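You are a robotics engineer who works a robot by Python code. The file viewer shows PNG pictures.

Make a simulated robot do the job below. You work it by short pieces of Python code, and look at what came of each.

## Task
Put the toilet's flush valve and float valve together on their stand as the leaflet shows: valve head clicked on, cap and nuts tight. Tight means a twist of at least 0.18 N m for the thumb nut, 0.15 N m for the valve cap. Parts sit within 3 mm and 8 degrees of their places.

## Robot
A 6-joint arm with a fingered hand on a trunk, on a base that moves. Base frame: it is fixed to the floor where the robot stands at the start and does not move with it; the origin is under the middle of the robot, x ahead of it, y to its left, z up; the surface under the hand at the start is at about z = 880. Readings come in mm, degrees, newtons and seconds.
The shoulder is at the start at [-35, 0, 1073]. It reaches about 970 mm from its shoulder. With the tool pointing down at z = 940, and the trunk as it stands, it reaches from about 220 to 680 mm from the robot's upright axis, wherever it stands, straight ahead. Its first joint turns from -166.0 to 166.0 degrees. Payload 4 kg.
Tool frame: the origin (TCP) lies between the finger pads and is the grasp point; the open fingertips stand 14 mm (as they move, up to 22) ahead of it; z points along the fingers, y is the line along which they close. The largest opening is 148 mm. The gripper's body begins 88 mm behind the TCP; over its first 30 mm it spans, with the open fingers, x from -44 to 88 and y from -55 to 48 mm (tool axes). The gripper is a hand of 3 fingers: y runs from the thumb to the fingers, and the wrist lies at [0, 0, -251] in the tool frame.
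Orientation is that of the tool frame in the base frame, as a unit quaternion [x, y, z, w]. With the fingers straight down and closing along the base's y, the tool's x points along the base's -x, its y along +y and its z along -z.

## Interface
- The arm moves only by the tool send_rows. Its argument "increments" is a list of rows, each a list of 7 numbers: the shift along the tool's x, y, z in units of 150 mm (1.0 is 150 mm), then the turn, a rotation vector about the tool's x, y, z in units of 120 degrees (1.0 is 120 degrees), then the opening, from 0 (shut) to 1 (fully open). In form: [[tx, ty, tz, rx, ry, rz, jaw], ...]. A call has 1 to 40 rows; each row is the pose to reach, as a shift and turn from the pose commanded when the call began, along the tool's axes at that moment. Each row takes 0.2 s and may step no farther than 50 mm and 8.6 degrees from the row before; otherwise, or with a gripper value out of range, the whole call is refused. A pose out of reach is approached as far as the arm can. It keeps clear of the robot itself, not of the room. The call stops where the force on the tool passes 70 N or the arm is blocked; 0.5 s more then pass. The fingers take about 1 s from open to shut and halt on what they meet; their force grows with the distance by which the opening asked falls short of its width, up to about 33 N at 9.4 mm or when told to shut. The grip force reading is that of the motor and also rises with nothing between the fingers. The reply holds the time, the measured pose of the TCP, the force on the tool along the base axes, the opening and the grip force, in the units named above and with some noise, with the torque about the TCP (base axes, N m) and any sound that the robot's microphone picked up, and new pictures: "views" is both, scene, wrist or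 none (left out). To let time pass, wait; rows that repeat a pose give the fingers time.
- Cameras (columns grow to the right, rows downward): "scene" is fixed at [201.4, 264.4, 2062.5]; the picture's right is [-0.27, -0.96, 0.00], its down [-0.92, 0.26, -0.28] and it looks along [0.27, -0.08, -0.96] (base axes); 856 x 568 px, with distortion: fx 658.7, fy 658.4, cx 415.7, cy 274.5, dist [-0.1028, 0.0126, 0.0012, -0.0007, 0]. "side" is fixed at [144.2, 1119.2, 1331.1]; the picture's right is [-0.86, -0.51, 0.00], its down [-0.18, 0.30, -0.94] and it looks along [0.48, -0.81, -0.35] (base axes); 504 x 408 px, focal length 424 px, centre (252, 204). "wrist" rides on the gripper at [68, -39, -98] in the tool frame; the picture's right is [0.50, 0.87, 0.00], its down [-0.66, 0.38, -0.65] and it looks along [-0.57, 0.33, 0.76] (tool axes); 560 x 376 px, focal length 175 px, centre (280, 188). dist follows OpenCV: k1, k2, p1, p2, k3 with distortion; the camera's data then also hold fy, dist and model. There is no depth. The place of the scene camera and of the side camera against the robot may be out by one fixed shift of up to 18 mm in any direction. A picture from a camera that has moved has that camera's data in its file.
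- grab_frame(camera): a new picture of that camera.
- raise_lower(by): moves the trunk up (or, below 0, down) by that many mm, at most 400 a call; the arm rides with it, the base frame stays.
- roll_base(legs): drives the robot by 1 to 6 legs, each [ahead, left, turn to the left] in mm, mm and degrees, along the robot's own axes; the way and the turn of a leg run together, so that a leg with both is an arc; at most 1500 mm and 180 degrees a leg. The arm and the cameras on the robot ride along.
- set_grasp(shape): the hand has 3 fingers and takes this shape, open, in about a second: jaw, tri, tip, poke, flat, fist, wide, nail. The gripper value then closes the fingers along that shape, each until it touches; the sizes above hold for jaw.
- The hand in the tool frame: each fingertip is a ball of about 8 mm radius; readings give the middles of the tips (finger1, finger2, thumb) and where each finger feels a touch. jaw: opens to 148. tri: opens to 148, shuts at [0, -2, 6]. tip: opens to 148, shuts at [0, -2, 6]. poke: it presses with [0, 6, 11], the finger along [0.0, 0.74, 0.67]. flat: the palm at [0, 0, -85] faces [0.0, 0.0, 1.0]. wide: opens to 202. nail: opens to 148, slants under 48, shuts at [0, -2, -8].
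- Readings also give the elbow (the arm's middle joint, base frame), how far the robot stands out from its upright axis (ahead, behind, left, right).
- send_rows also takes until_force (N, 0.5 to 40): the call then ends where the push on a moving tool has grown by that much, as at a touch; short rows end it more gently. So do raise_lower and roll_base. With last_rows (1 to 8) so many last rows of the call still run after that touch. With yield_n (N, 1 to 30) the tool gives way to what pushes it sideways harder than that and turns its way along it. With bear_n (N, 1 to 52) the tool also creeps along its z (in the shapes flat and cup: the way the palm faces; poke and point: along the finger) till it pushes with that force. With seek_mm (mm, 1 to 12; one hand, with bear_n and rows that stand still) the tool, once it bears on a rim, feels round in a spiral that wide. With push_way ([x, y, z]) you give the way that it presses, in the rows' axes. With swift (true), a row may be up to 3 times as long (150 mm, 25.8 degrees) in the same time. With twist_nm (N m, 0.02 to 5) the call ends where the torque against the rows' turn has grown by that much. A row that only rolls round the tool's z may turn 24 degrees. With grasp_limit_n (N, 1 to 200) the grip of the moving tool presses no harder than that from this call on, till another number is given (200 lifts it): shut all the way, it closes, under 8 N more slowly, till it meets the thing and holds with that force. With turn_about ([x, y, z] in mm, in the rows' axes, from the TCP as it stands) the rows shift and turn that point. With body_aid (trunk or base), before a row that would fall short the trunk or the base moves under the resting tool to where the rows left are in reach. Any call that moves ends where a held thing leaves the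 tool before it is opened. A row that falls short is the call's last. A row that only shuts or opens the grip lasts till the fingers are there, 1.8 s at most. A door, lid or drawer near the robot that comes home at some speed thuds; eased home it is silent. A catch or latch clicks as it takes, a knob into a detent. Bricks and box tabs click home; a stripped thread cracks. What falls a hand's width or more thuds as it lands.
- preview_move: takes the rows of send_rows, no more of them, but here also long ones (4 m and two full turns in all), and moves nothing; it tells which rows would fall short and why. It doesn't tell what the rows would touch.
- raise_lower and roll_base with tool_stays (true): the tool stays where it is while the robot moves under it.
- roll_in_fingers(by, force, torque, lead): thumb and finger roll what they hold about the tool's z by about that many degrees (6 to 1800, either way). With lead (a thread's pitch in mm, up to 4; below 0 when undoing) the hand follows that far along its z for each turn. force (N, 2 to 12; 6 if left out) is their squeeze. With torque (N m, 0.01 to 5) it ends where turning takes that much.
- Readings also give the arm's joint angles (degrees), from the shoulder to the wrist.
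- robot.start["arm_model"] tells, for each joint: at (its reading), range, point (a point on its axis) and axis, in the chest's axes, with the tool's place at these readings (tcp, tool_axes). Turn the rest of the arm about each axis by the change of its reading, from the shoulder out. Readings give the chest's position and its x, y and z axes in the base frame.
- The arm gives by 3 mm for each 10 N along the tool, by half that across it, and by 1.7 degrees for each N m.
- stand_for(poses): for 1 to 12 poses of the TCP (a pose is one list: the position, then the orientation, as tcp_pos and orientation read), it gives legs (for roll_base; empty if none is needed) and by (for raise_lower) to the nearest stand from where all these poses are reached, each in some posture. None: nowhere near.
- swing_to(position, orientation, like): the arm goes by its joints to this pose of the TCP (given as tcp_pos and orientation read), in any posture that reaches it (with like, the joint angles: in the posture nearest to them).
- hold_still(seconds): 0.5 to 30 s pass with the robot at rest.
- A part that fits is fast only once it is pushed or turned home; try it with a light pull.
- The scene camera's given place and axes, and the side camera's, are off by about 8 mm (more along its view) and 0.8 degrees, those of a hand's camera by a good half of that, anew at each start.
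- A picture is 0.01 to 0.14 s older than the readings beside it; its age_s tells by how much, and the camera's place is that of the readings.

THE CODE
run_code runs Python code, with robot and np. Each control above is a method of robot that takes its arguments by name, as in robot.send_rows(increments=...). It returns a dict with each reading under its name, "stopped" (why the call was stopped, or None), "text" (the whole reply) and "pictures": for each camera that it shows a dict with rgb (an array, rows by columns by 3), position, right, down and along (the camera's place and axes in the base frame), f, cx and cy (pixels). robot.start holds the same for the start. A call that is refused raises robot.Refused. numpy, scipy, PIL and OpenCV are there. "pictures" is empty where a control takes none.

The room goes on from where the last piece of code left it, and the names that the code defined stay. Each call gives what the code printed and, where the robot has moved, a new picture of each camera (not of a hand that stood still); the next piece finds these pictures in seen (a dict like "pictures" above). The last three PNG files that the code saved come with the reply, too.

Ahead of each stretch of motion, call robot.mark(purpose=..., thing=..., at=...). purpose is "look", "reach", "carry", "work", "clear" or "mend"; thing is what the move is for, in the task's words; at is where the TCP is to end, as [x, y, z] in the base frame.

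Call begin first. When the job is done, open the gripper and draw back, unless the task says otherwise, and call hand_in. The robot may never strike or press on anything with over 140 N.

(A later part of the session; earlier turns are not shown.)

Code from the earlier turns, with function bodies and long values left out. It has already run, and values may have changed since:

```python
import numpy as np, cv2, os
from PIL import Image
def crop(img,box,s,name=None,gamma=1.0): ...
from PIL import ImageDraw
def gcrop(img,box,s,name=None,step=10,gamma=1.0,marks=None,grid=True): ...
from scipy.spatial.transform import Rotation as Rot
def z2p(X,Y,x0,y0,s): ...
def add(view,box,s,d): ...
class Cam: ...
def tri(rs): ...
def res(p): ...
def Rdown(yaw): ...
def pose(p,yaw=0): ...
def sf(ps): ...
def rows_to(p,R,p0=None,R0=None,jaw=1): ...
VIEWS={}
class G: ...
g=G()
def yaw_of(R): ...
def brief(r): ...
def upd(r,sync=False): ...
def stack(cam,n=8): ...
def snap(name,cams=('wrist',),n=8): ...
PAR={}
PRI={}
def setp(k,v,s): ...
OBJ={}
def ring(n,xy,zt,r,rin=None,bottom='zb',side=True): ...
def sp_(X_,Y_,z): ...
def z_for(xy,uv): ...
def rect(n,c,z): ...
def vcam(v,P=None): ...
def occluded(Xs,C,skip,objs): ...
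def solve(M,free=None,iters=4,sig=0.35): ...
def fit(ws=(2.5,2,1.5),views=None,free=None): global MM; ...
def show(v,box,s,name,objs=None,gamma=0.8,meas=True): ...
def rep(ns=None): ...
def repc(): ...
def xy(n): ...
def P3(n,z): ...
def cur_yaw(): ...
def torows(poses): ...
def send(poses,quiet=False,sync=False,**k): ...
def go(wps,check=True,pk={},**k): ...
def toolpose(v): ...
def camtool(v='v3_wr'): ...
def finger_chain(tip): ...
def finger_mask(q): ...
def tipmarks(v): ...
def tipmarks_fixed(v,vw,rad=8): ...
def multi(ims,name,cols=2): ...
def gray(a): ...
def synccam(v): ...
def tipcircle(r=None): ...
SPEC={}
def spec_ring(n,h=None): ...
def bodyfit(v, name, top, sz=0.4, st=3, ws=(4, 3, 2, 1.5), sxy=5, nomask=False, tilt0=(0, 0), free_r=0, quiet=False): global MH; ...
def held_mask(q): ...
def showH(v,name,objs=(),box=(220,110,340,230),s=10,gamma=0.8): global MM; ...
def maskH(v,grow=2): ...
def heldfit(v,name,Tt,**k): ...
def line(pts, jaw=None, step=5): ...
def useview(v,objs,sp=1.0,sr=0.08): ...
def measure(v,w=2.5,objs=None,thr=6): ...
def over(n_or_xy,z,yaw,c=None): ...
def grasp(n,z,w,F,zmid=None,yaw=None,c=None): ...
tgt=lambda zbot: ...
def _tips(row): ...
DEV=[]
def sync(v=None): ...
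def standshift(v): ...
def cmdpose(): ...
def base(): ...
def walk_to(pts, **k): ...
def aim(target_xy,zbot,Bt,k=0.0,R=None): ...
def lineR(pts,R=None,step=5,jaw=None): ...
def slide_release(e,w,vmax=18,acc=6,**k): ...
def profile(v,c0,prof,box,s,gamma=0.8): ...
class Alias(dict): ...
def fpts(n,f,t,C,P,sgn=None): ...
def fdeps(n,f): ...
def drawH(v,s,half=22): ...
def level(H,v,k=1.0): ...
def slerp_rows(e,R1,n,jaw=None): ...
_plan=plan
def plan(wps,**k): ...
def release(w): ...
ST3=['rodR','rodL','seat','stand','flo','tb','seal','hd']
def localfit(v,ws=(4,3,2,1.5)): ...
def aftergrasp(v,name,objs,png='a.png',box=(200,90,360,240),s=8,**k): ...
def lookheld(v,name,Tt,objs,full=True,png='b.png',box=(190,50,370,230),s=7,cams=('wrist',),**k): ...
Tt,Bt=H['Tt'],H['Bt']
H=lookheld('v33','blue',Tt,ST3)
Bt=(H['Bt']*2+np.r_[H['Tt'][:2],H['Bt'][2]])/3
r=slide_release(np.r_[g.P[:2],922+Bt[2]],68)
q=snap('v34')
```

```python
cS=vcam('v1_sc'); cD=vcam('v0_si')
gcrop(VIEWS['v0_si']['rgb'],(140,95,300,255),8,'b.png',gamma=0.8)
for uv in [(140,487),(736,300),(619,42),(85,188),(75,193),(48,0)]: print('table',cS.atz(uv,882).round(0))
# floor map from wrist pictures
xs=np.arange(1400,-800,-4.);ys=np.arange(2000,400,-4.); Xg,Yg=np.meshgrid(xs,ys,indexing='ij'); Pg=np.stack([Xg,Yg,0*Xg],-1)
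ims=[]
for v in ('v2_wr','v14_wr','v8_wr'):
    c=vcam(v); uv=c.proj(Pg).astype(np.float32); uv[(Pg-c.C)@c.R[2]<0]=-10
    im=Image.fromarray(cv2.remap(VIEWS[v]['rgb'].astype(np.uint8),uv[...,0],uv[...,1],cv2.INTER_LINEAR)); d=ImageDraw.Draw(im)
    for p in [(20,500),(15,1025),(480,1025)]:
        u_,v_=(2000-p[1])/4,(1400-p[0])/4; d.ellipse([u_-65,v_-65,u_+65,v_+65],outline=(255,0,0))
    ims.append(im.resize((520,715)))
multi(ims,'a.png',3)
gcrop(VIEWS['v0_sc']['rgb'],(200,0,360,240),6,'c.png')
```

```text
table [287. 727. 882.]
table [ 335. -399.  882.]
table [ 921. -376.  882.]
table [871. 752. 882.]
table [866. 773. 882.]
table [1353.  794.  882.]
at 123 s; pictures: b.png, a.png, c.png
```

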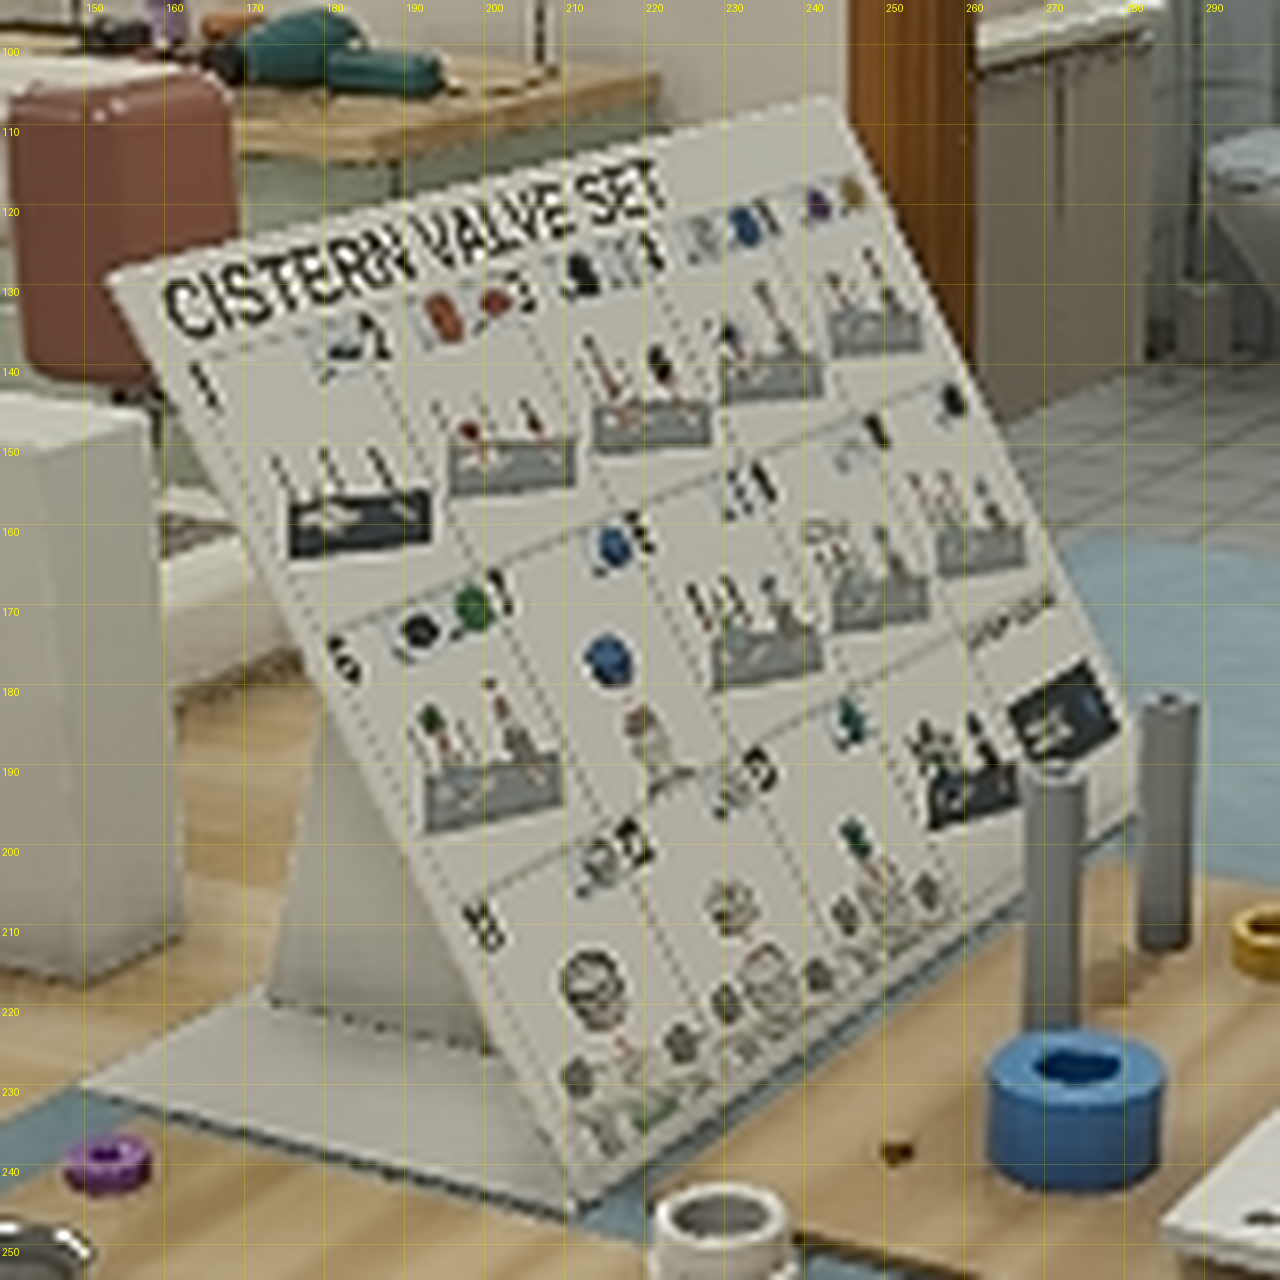

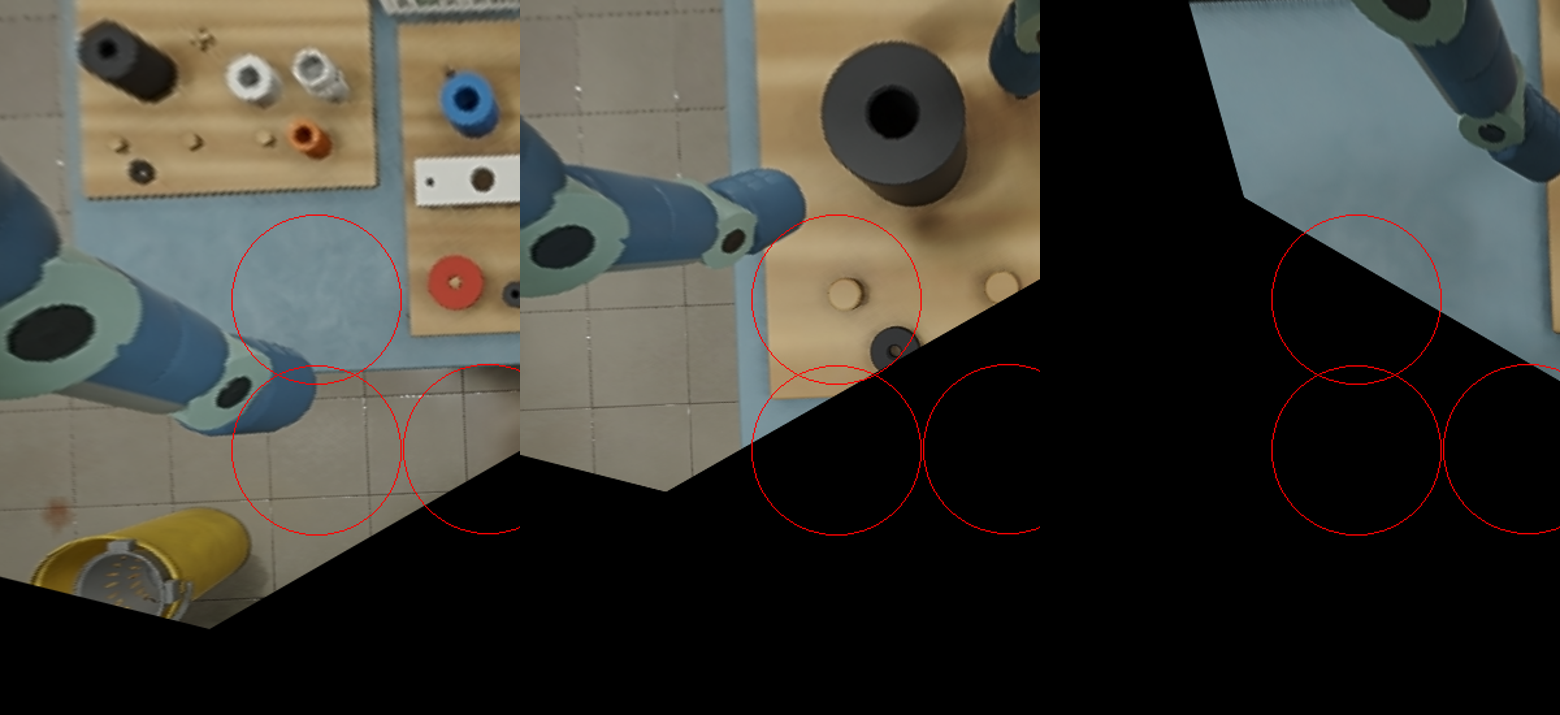

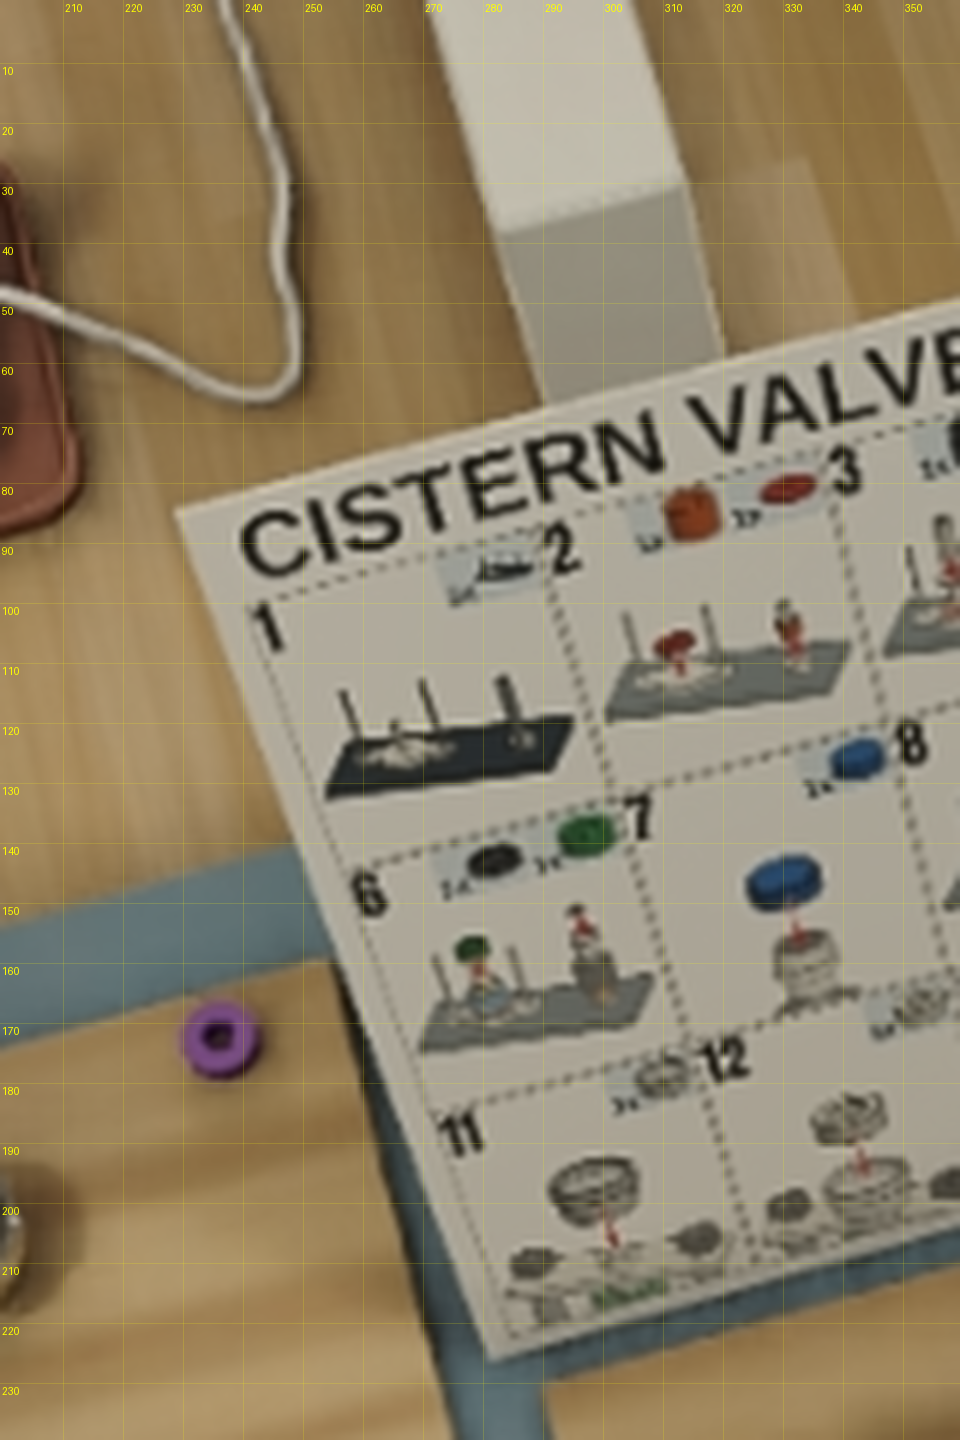

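```python
def t2(a,b): return tri([(cS.C,cS.ray(a)),(cD.C,cD.ray(b))])
TL=t2((228.6,84.6),(152.7,129.2)); TR=t2((479.5,19.5),(243.3,106.3)); BL=t2((281.2,226.2),(211.5,245.8))
print(TL.round(0),TR.round(0),BL.round(0),'foot',cD.atz((149,230),884).round(0),'support',cD.atz((173.5,219),886).round(0),xy('purple'))
# wrist housing size from the scene picture v2
p,R=toolpose('v2_wr'); w=p+[0,0,251]
for uv in [(383,218),(455,180),(462,186),(480,240),(430,298),(385,245)]: print((cS.atz(uv,w[2])-w).round(0))
gcrop(VIEWS['v0_wr']['rgb'],(260,170,330,260),12,'a.png',grid=False)
gcrop(VIEWS['v15_wr']['rgb'],(0,160,110,260),12,'b.png',grid=False,gamma=.8)
gcrop(VIEWS['v14_wr']['rgb'],(320,0,400,50),16,'c.png',grid=False,gamma=.6)
```

```text
[ 843.  398. 1141.] [ 859.  -22. 1142.] [692. 391. 881.] foot [877. 405. 884.] support [867. 322. 886.] [817.79966102 453.0278743 ]
[25. 43.  0.]
[ 43. -26.   0.]
[ 36. -30.   0.]
[-15. -31.   0.]
[-53.  23.   0.]
[ 1. 47.  0.]
at 123 s; pictures: a.png, b.png, c.png
```

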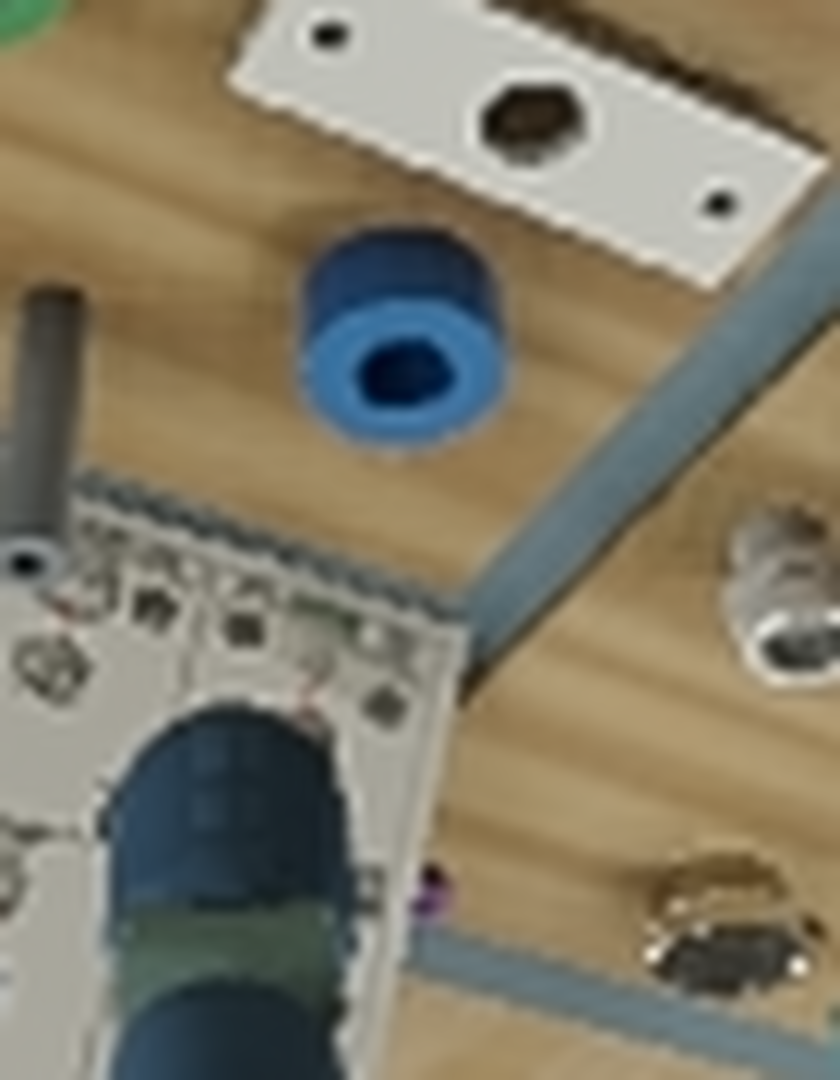

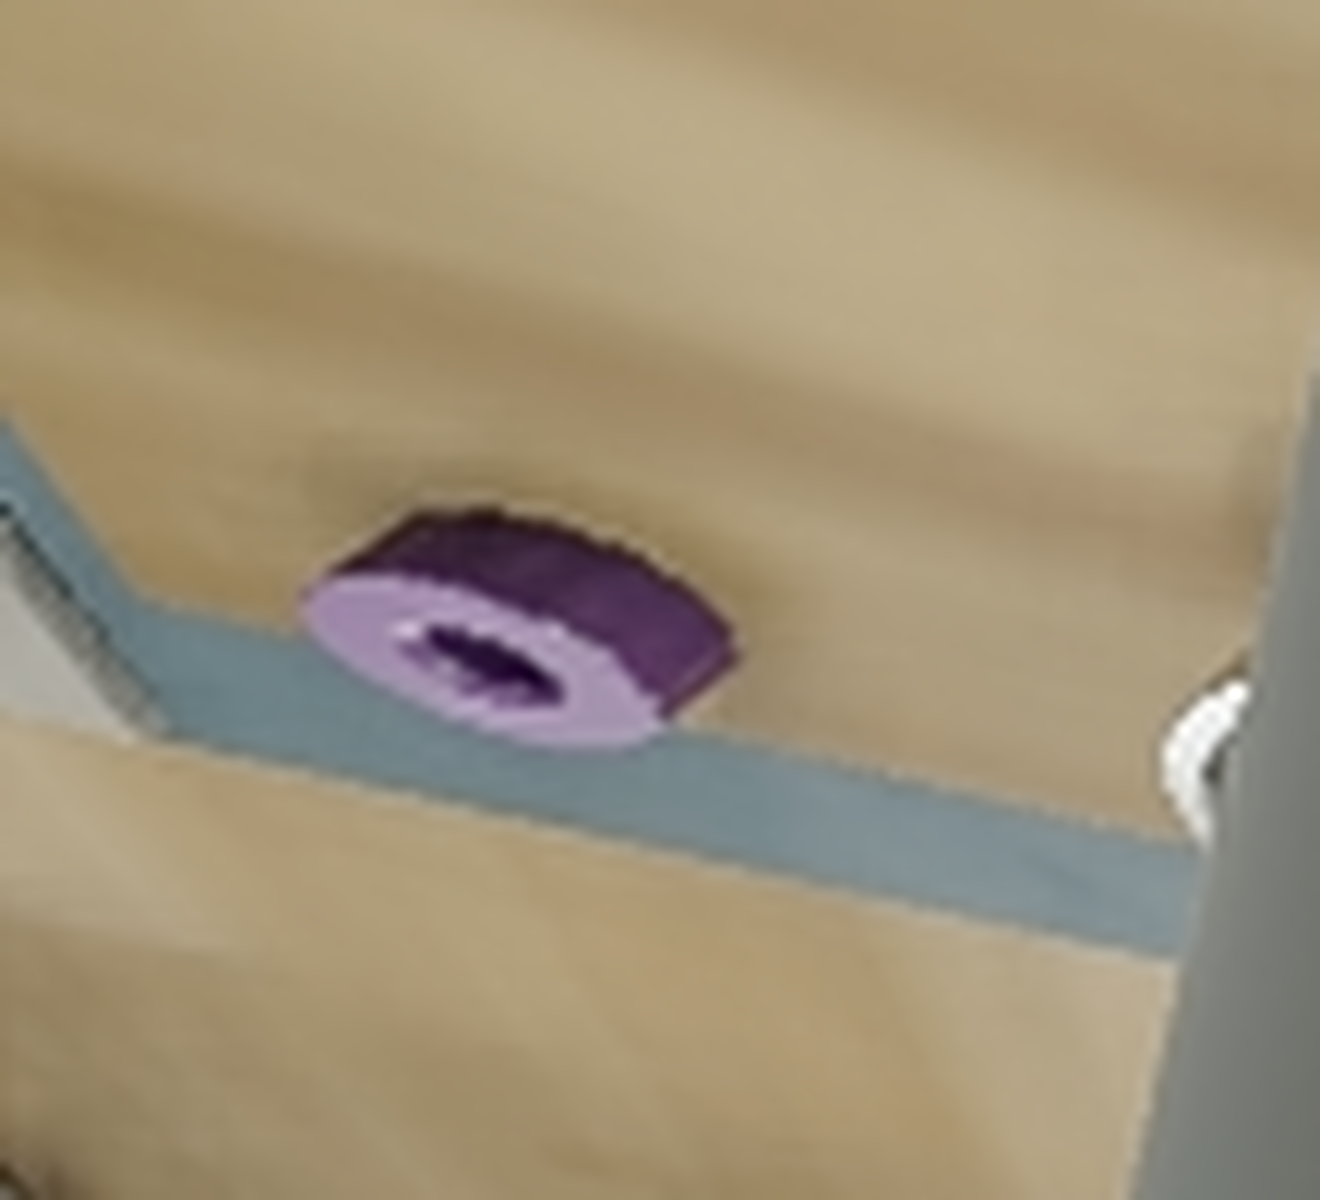

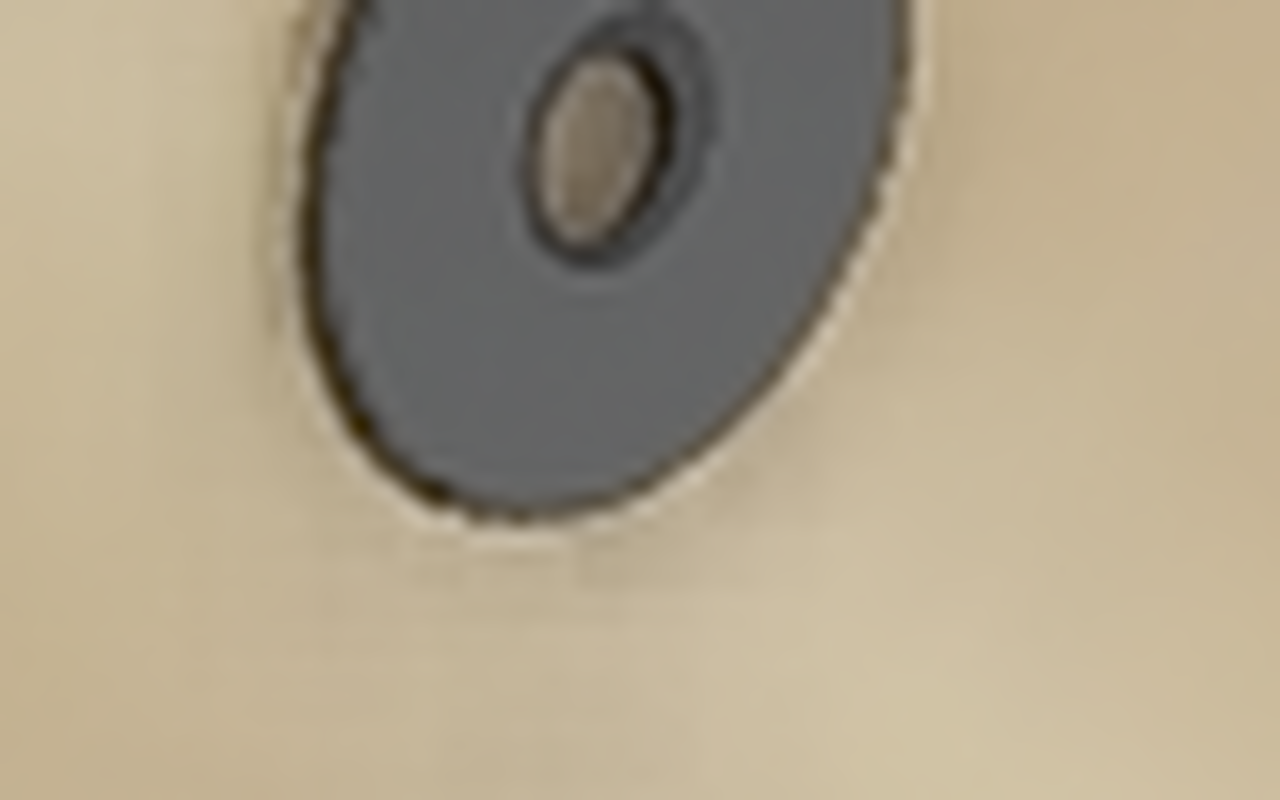

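```python
robot.mark(purpose='clear',thing='blue float',at=[372,-340,1090])
go([(np.r_[g.P[:2],1080],-16,66,40),([372,-340,1090],-60,44)])
robot.mark(purpose='reach',thing='purple valve seat',at=[818,453,900])
walk_to([(15,950),(75,1025),(480,1025)])
q=snap('v35',('wrist','scene'))
```

```text
t=126.4 p=[370.1, -340.1, 1088.6] ypr=[-60.1, -0.16, 0.04] F=[-0.1, -0.8, -0.3] T=[0.02, -0.01, 0.05] w=44.1 gf=0.1 stop=None
   tips [[26.1, 14.2, 6.5], [-26.8, 15.7, 5.5], [0.1, -29.6, 6.1]] j [54.9, 28.2, 0.0, 82.4, 5.6, 66.1, -87.1] {"joints allow a turn about the tool's z of": [260.0, -80.0], 'stops so far': 1}
t=137.8 p=[810.9, 602.8, 1088.7] ypr=[-59.49, -0.1, -0.06] F=[0.1, -0.4, 0.4] T=[0.01, 0.02, -0.05] w=44.1 gf=0.1 stop=None
   tips [[26.1, 14.2, 6.5], [-26.8, 15.7, 5.5], [0.1, -29.6, 6.1]] j [54.9, 28.2, 0.0, 82.4, 5.6, 66.0, -87.1] {'stops so far': 1}
base [4.8820e+02 1.0466e+03 6.0000e-01] [-295.0, 21.0]
at 138 s; pictures: scene, wrist, side
```

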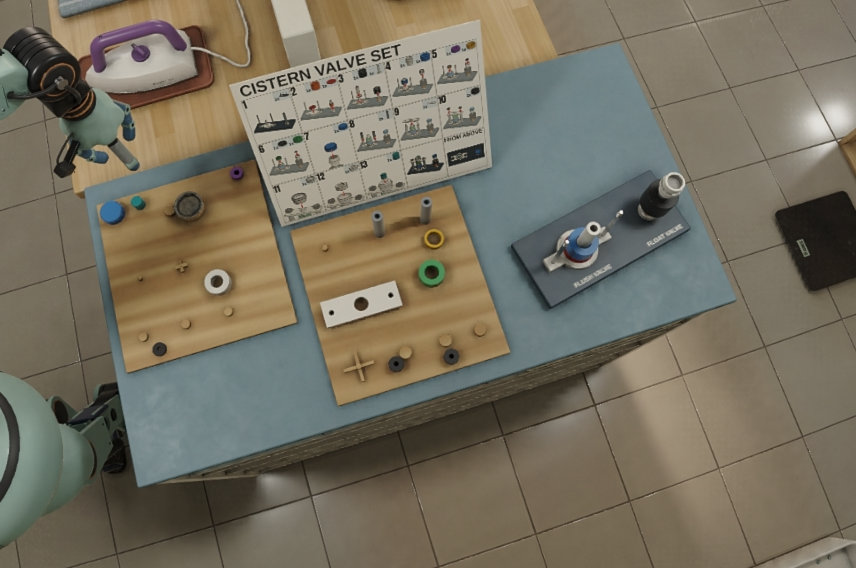

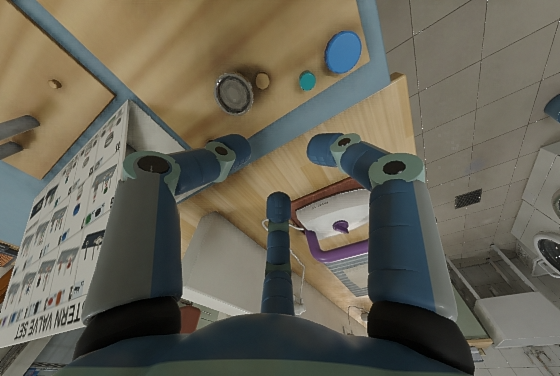

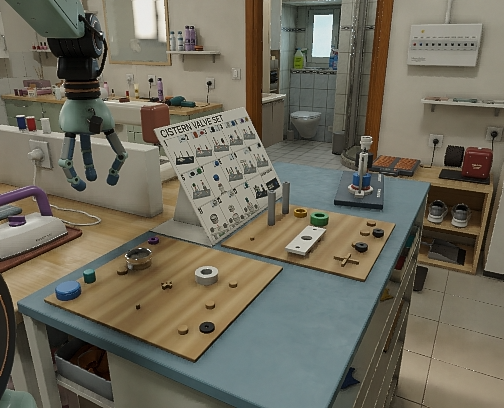

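```python
ring('bezel',[769,555],911.5,26,None,bottom=None); OBJ['bezel']['solid']=[('zb','bezel.z','bezel.r')]
useview('v35_wr',['cap','teal','LB','RB','slA','slB'],sp=3,sr=0.2); localfit('v35_wr',(5,4,3,2,1.5)); p=sync('v35_wr'); print([round(PAR[f'v35_wr{i}'],2) for i in range(6)])
assert np.linalg.norm(DEV[-1][2])<4
go([(over('purple',985,-60)+[0,25,0],-60,44,45),(over('purple',942,-60),-60,44)],pk=dict(vmax=32,acc=9))
q=snap('v36',('wrist','side','scene')); useview('v36_wr',['purple','LB','cap','teal'])
localfit('v36_wr'); fit((2,1.5)); repc(); rep(['purple','cap','teal']); p=sync('v36_wr')
show('v36_wr',(240,110,320,180),14,'a.png'); gcrop(q['rgb'],(240,110,320,180),14,'b.png',grid=False,gamma=0.7)
```

```text
fit 5 (194, np.float64(0.22994658697643167)); fit 4 (194, np.float64(0.21596213117868954)); fit 3 (195, np.float64(0.21229880541760388)); fit 2 (194, np.float64(0.21038044434601566)); fit 1.5 (191, np.float64(0.21286791268480937)); 
cmd [ 808.85  602.54 1089.31] [-59.53  -0.11   0.06] actual-cmd [-0.07 -0.83 -0.22] [ 0.01  0.08 -0.02]
[np.float64(-0.29), np.float64(0.3), np.float64(1.2), np.float64(-0.03), np.float64(0.02), np.float64(0.09)]
t=140.3 p=[816.6, 452.1, 942.4] ypr=[-60.0, 0.26, 0.02] F=[0.4, -0.1, -0.4] T=[-0.02, -0.02, 0.04] w=44.1 gf=0.1 stop=None
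   tips [[26.1, 14.2, 6.5], [-26.8, 15.7, 5.5], [0.1, -29.6, 6.1]] j [60.5, 60.9, 0.0, 46.7, 5.4, 69.6, -91.8] {"joints allow a turn about the tool's z of": [260.0, -80.0], 'stops so far': 1}
fit 4 (116, np.float64(0.2725806756127652)); fit 3 (117, np.float64(0.2650489906491971)); fit 2 (117, np.float64(0.2691898489620684)); fit 1.5 (116, np.float64(0.2739361643888336)); 
fit 2 (17323, np.float64(0.1853754750475893)); fit 1.5 (17012, np.float64(0.1791641057343119)); 
scene ['-2.93(0.86)', '-7.55(0.90)', '17.57(0.79)', '0.17(0.04)', '-0.14(0.04)', '1.09(0.03)']
side ['-8.40(0.83)', '1.58(0.77)', '12.81(0.87)', '0.46(0.03)', '-0.16(0.04)', '0.02(0.02)']
wrist ['1.29(0.34)', '2.85(0.44)', '6.58(0.51)', '0.01(0.02)', '0.50(0.03)', '0.34(0.03)']
{'zb': (np.float64(885.7), np.float64(0.6)), 'zs': (np.float64(895.0), np.float64(0.6)), 'zseat': (np.float64(908.3), np.float64(0.6)), 'zfl': (np.float64(907.1), np.float64(0.6))}
purple x=817.9(0.6) y=453.1(0.5) z=893.8(0.6) r=12.2(0.1) ri=5.2(0.1)
cap x=799.1(0.6) y=700.5(0.6) z=901.6(0.6) r=21.7(0.1)
teal x=804.5(0.6) y=647.7(0.6) z=906.0(0.6) r=10.5(0.1)
cmd [817.96 453.12 941.92] [-6.e+01  0.e+00 -2.e-02] actual-cmd [-2.15 -1.56 -0.34] [-0.06  0.21  0.01]
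at 140 s; pictures: scene, wrist, side, a.png, b.png
```

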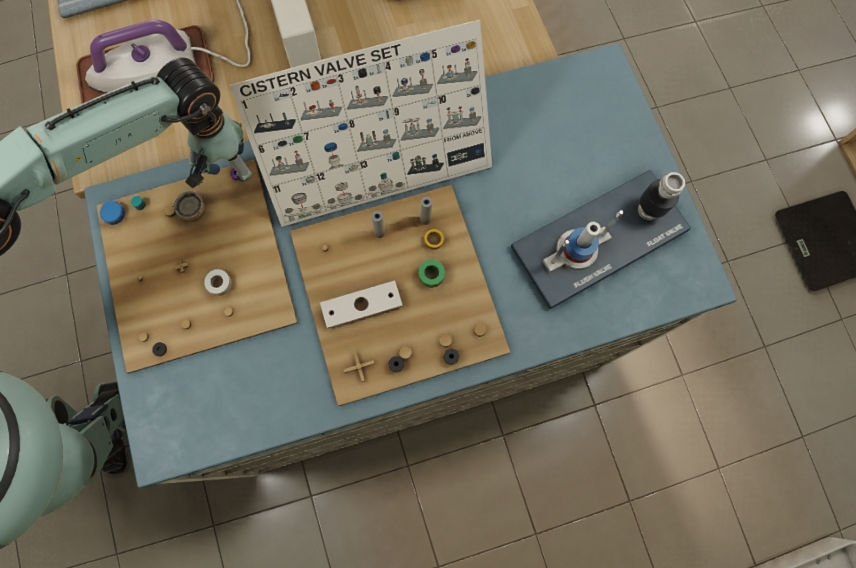

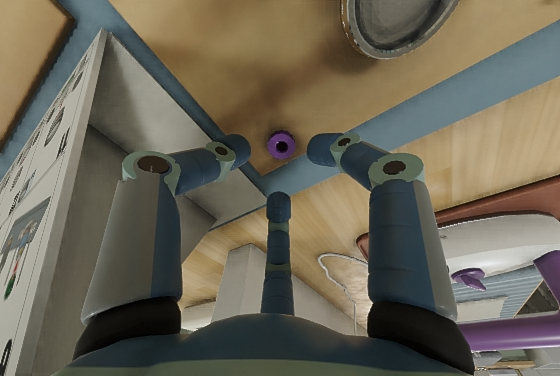

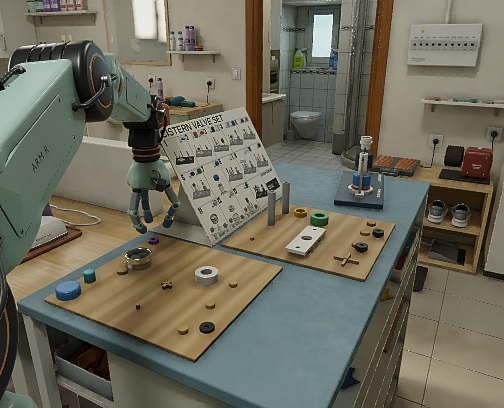

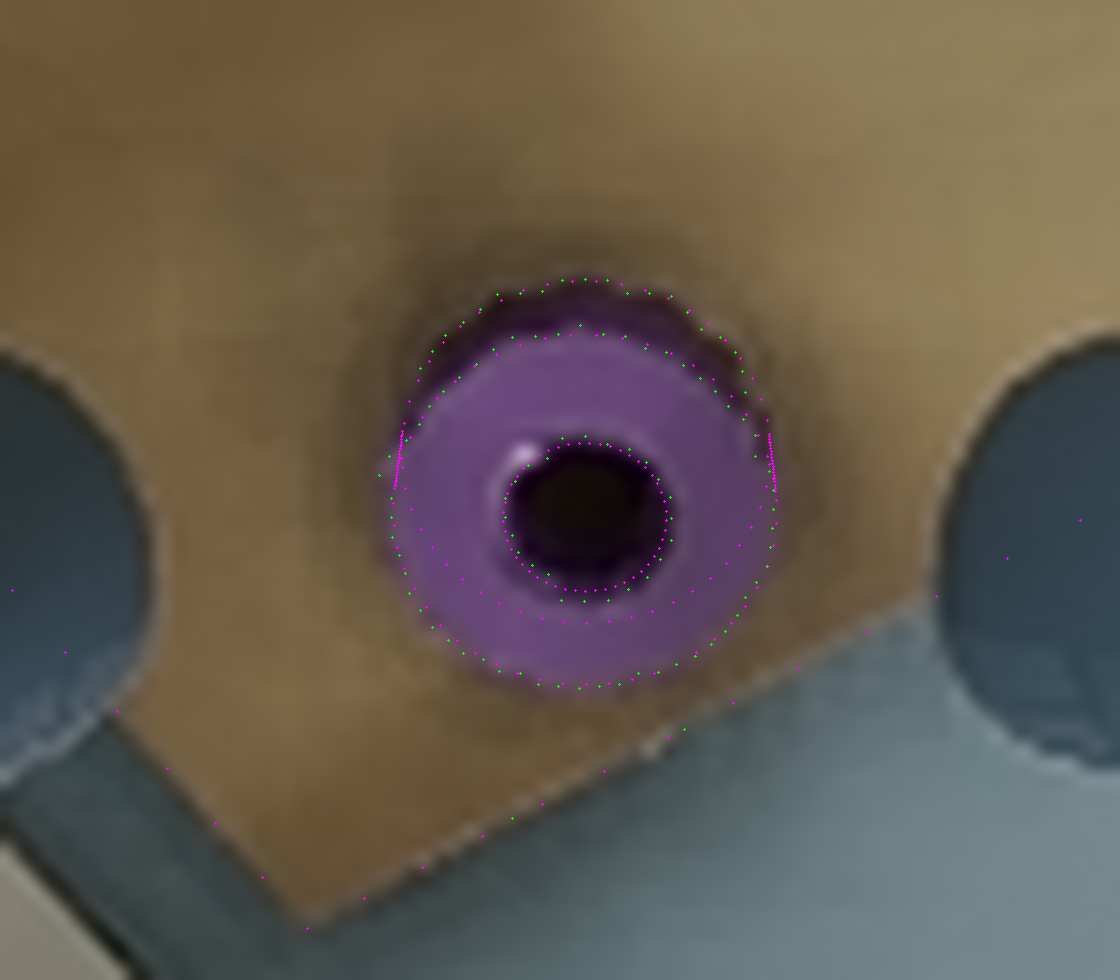

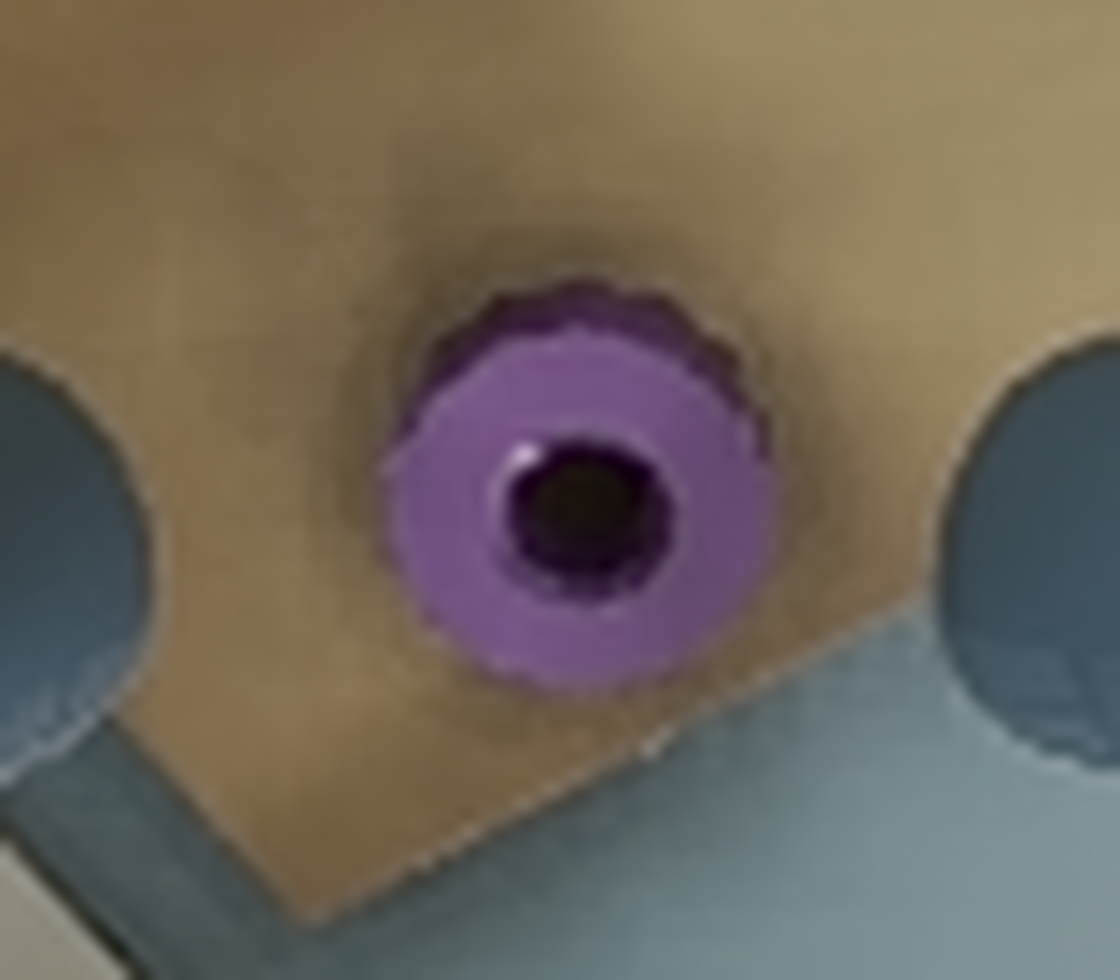

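```python
e=over('purple',904,-60)-0.25*DEV[-1][2]*[1,1,0]
r=send(plan([(np.r_[e[:2],922],-60,38,10),(e,-60,37)],vmax=16,acc=6))
r=send(line([e-[0,0,9]],step=1),until_force=2.5)
q=snap('v37'); useview('v37_wr',['purple','LB','cap','teal']); localfit('v37_wr'); p=sync('v37_wr'); print(p,g.tips.round(1).tolist(),xy('purple'))
show('v37_wr',(220,120,340,220),10,'a.png')
```

```text
t=141.9 p=[817.7, 452.9, 904.3] ypr=[-60.0, 0.21, -0.14] F=[-0.4, 0.5, 0.4] T=[0.01, 0.0, 0.0] w=35.4 gf=0.0 stop=None
   tips [[22.9, 13.2, 6.1], [-23.5, 13.0, 6.0], [0.1, -26.0, 6.3]] j [60.0, 63.6, 0.0, 47.3, 5.5, 66.2, -91.7] {"joints allow a turn about the tool's z of": [260.0, -80.0], 'stops so far': 1}
t=143.3 p=[819.5, 451.4, 902.5] ypr=[-60.0, 0.21, -0.14] F=[-0.9, 0.1, 0.1] T=[0.02, 0.0, 0.01] w=38.0 gf=0.1 stop=stopped in row 4: the force on the tool changed by as much as was asked; the commanded pose now lies on the row's line, as far along as the tool got
   tips [[22.9, 13.2, 6.1], [-23.5, 13.0, 6.0], [-0.8, -26.2, 5.2]] j [60.0, 63.9, 0.0, 47.0, 5.5, 66.2, -91.7] {"joints allow a turn about the tool's z of": [260.0, -80.0], 'stops so far': 1, 'stopped in row 4': "the force on the tool changed by as much as was asked; the commanded pose now lies on the row's line, as far along as the tool got"}
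fit 4 (129, np.float64(0.32972994245195114)); fit 3 (130, np.float64(0.285291399568394)); fit 2 (130, np.float64(0.2786469115109161)); fit 1.5 (129, np.float64(0.27607926041783765)); 
cmd [818.74 453.52 903.24] [-6.e+01  0.e+00  1.e-02] actual-cmd [-0.55 -1.54  0.19] [-0.03  0.11 -0.12]
[818.18938358 451.98393301 903.42582108] [[23.2, 13.0, 5.9], [-22.8, 13.0, 6.0], [0.2, -26.0, 5.0]] [817.92225831 453.07123893]
at 143 s; pictures: scene, wrist, side, a.png
```

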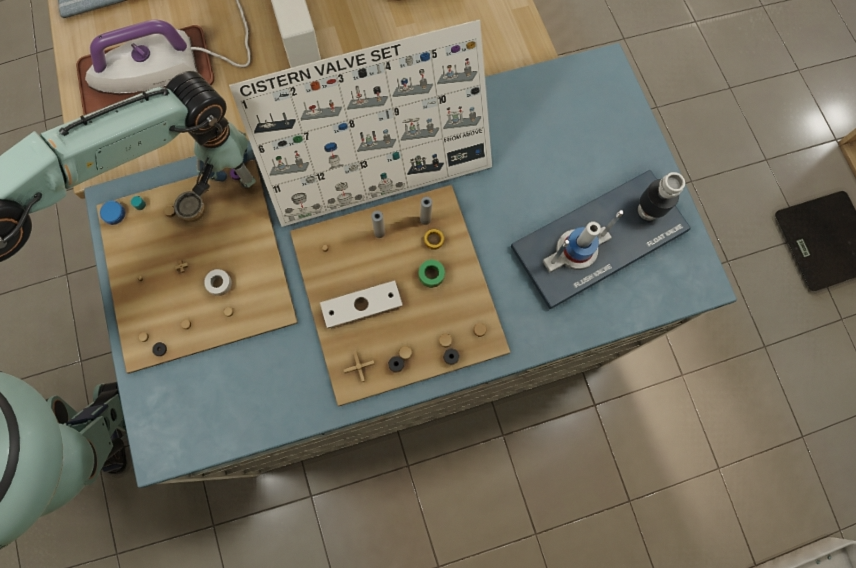

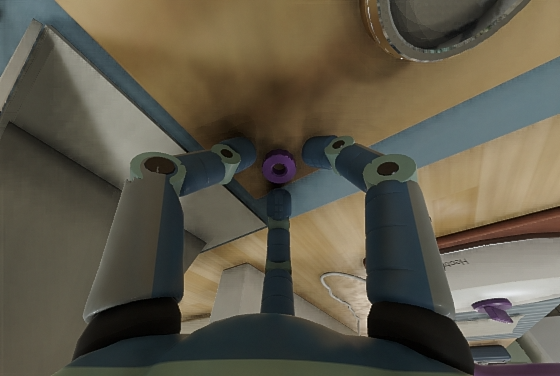

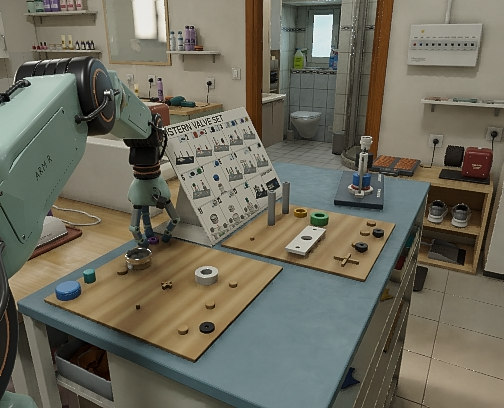

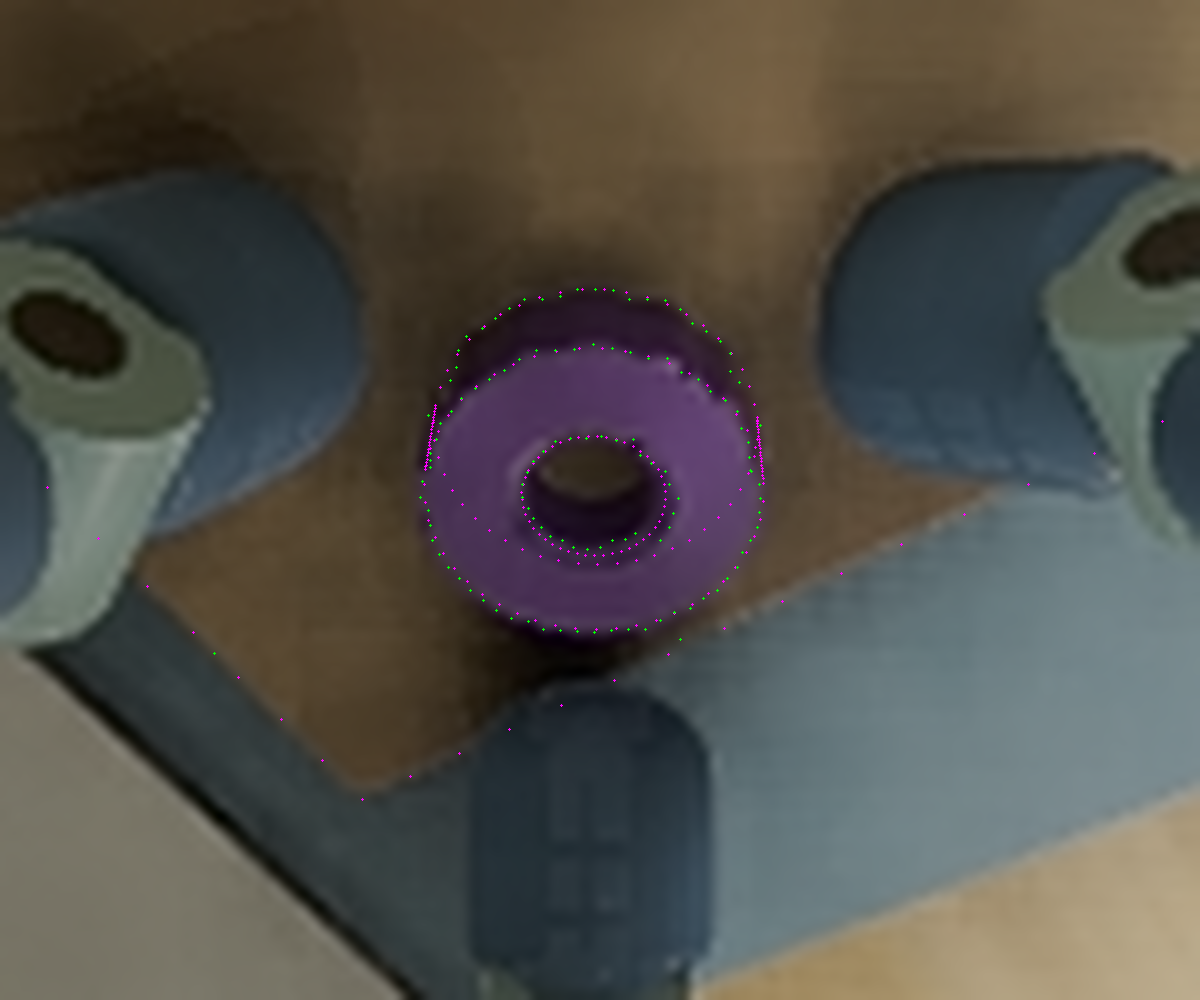

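```python
e=g.P+[-0.2,0.9,-1.0]
r=send([(e,g.R,g.jaw,g.yaw),(e,g.R,0,g.yaw)],grasp_limit_n=6)
spec_ring('purple'); SPEC['purple']['F']=[('circ',0,12.2,'all'),('circ',SPEC['purple']['h'],12.2,'near'),('circ',0,5.5,'all')]
H=aftergrasp('v38','purple',['LB','cap','teal'],box=(230,125,330,215),s=12,st=4); Tt,Bt=H['Tt'],H['Bt']
```

```text
t=144.7 p=[819.3, 454.2, 903.3] ypr=[-60.0, 0.21, -0.14] F=[1.2, 0.0, 2.6] T=[-0.03, -0.07, -0.02] w=19.7 gf=6.0 stop=None
   tips [[13.9, 7.5, 6.1], [-17.2, 11.2, 7.0], [0.0, -17.1, 6.8]] j [60.0, 63.4, 0.0, 48.1, 5.6, 65.6, -91.8] {'touch': [[8.2, 4.7, 5.6], [-14.0, 6.8, 8.6], [-1.6, -12.1, 6.4]], "joints allow a turn about the tool's z of": [260.0, -80.0], 'stops so far': 1}
fit 3 (11, np.float64(0.10048222337439836)); fit 2 (11, np.float64(0.12306875263725112)); fit 1.5 (10, np.float64(0.10595218539334192)); 
purple (64, np.float64(0.3434906628748433)) top [818.97 453.55 893.81] bottom [818.84 453.95 885.64] tilt [ 0.9 -2.8] sd [np.float64(0.23), np.float64(0.19), np.float64(0.38), np.float64(1.23), np.float64(2.15)] tool T,B [-0.89  1.6   9.86] [-0.47  1.7  18.03] {}
cmd [818.7  454.53 902.24] [-60.   0.   0.] actual-cmd [-1.54 -0.98  1.43] [-0.09  0.07 -0.13]
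[[14.0, 8.1, 6.0], [-16.9, 11.2, 5.9], [0.1, -17.0, 6.0]]
at 145 s; pictures: scene, wrist, side, a.png
```

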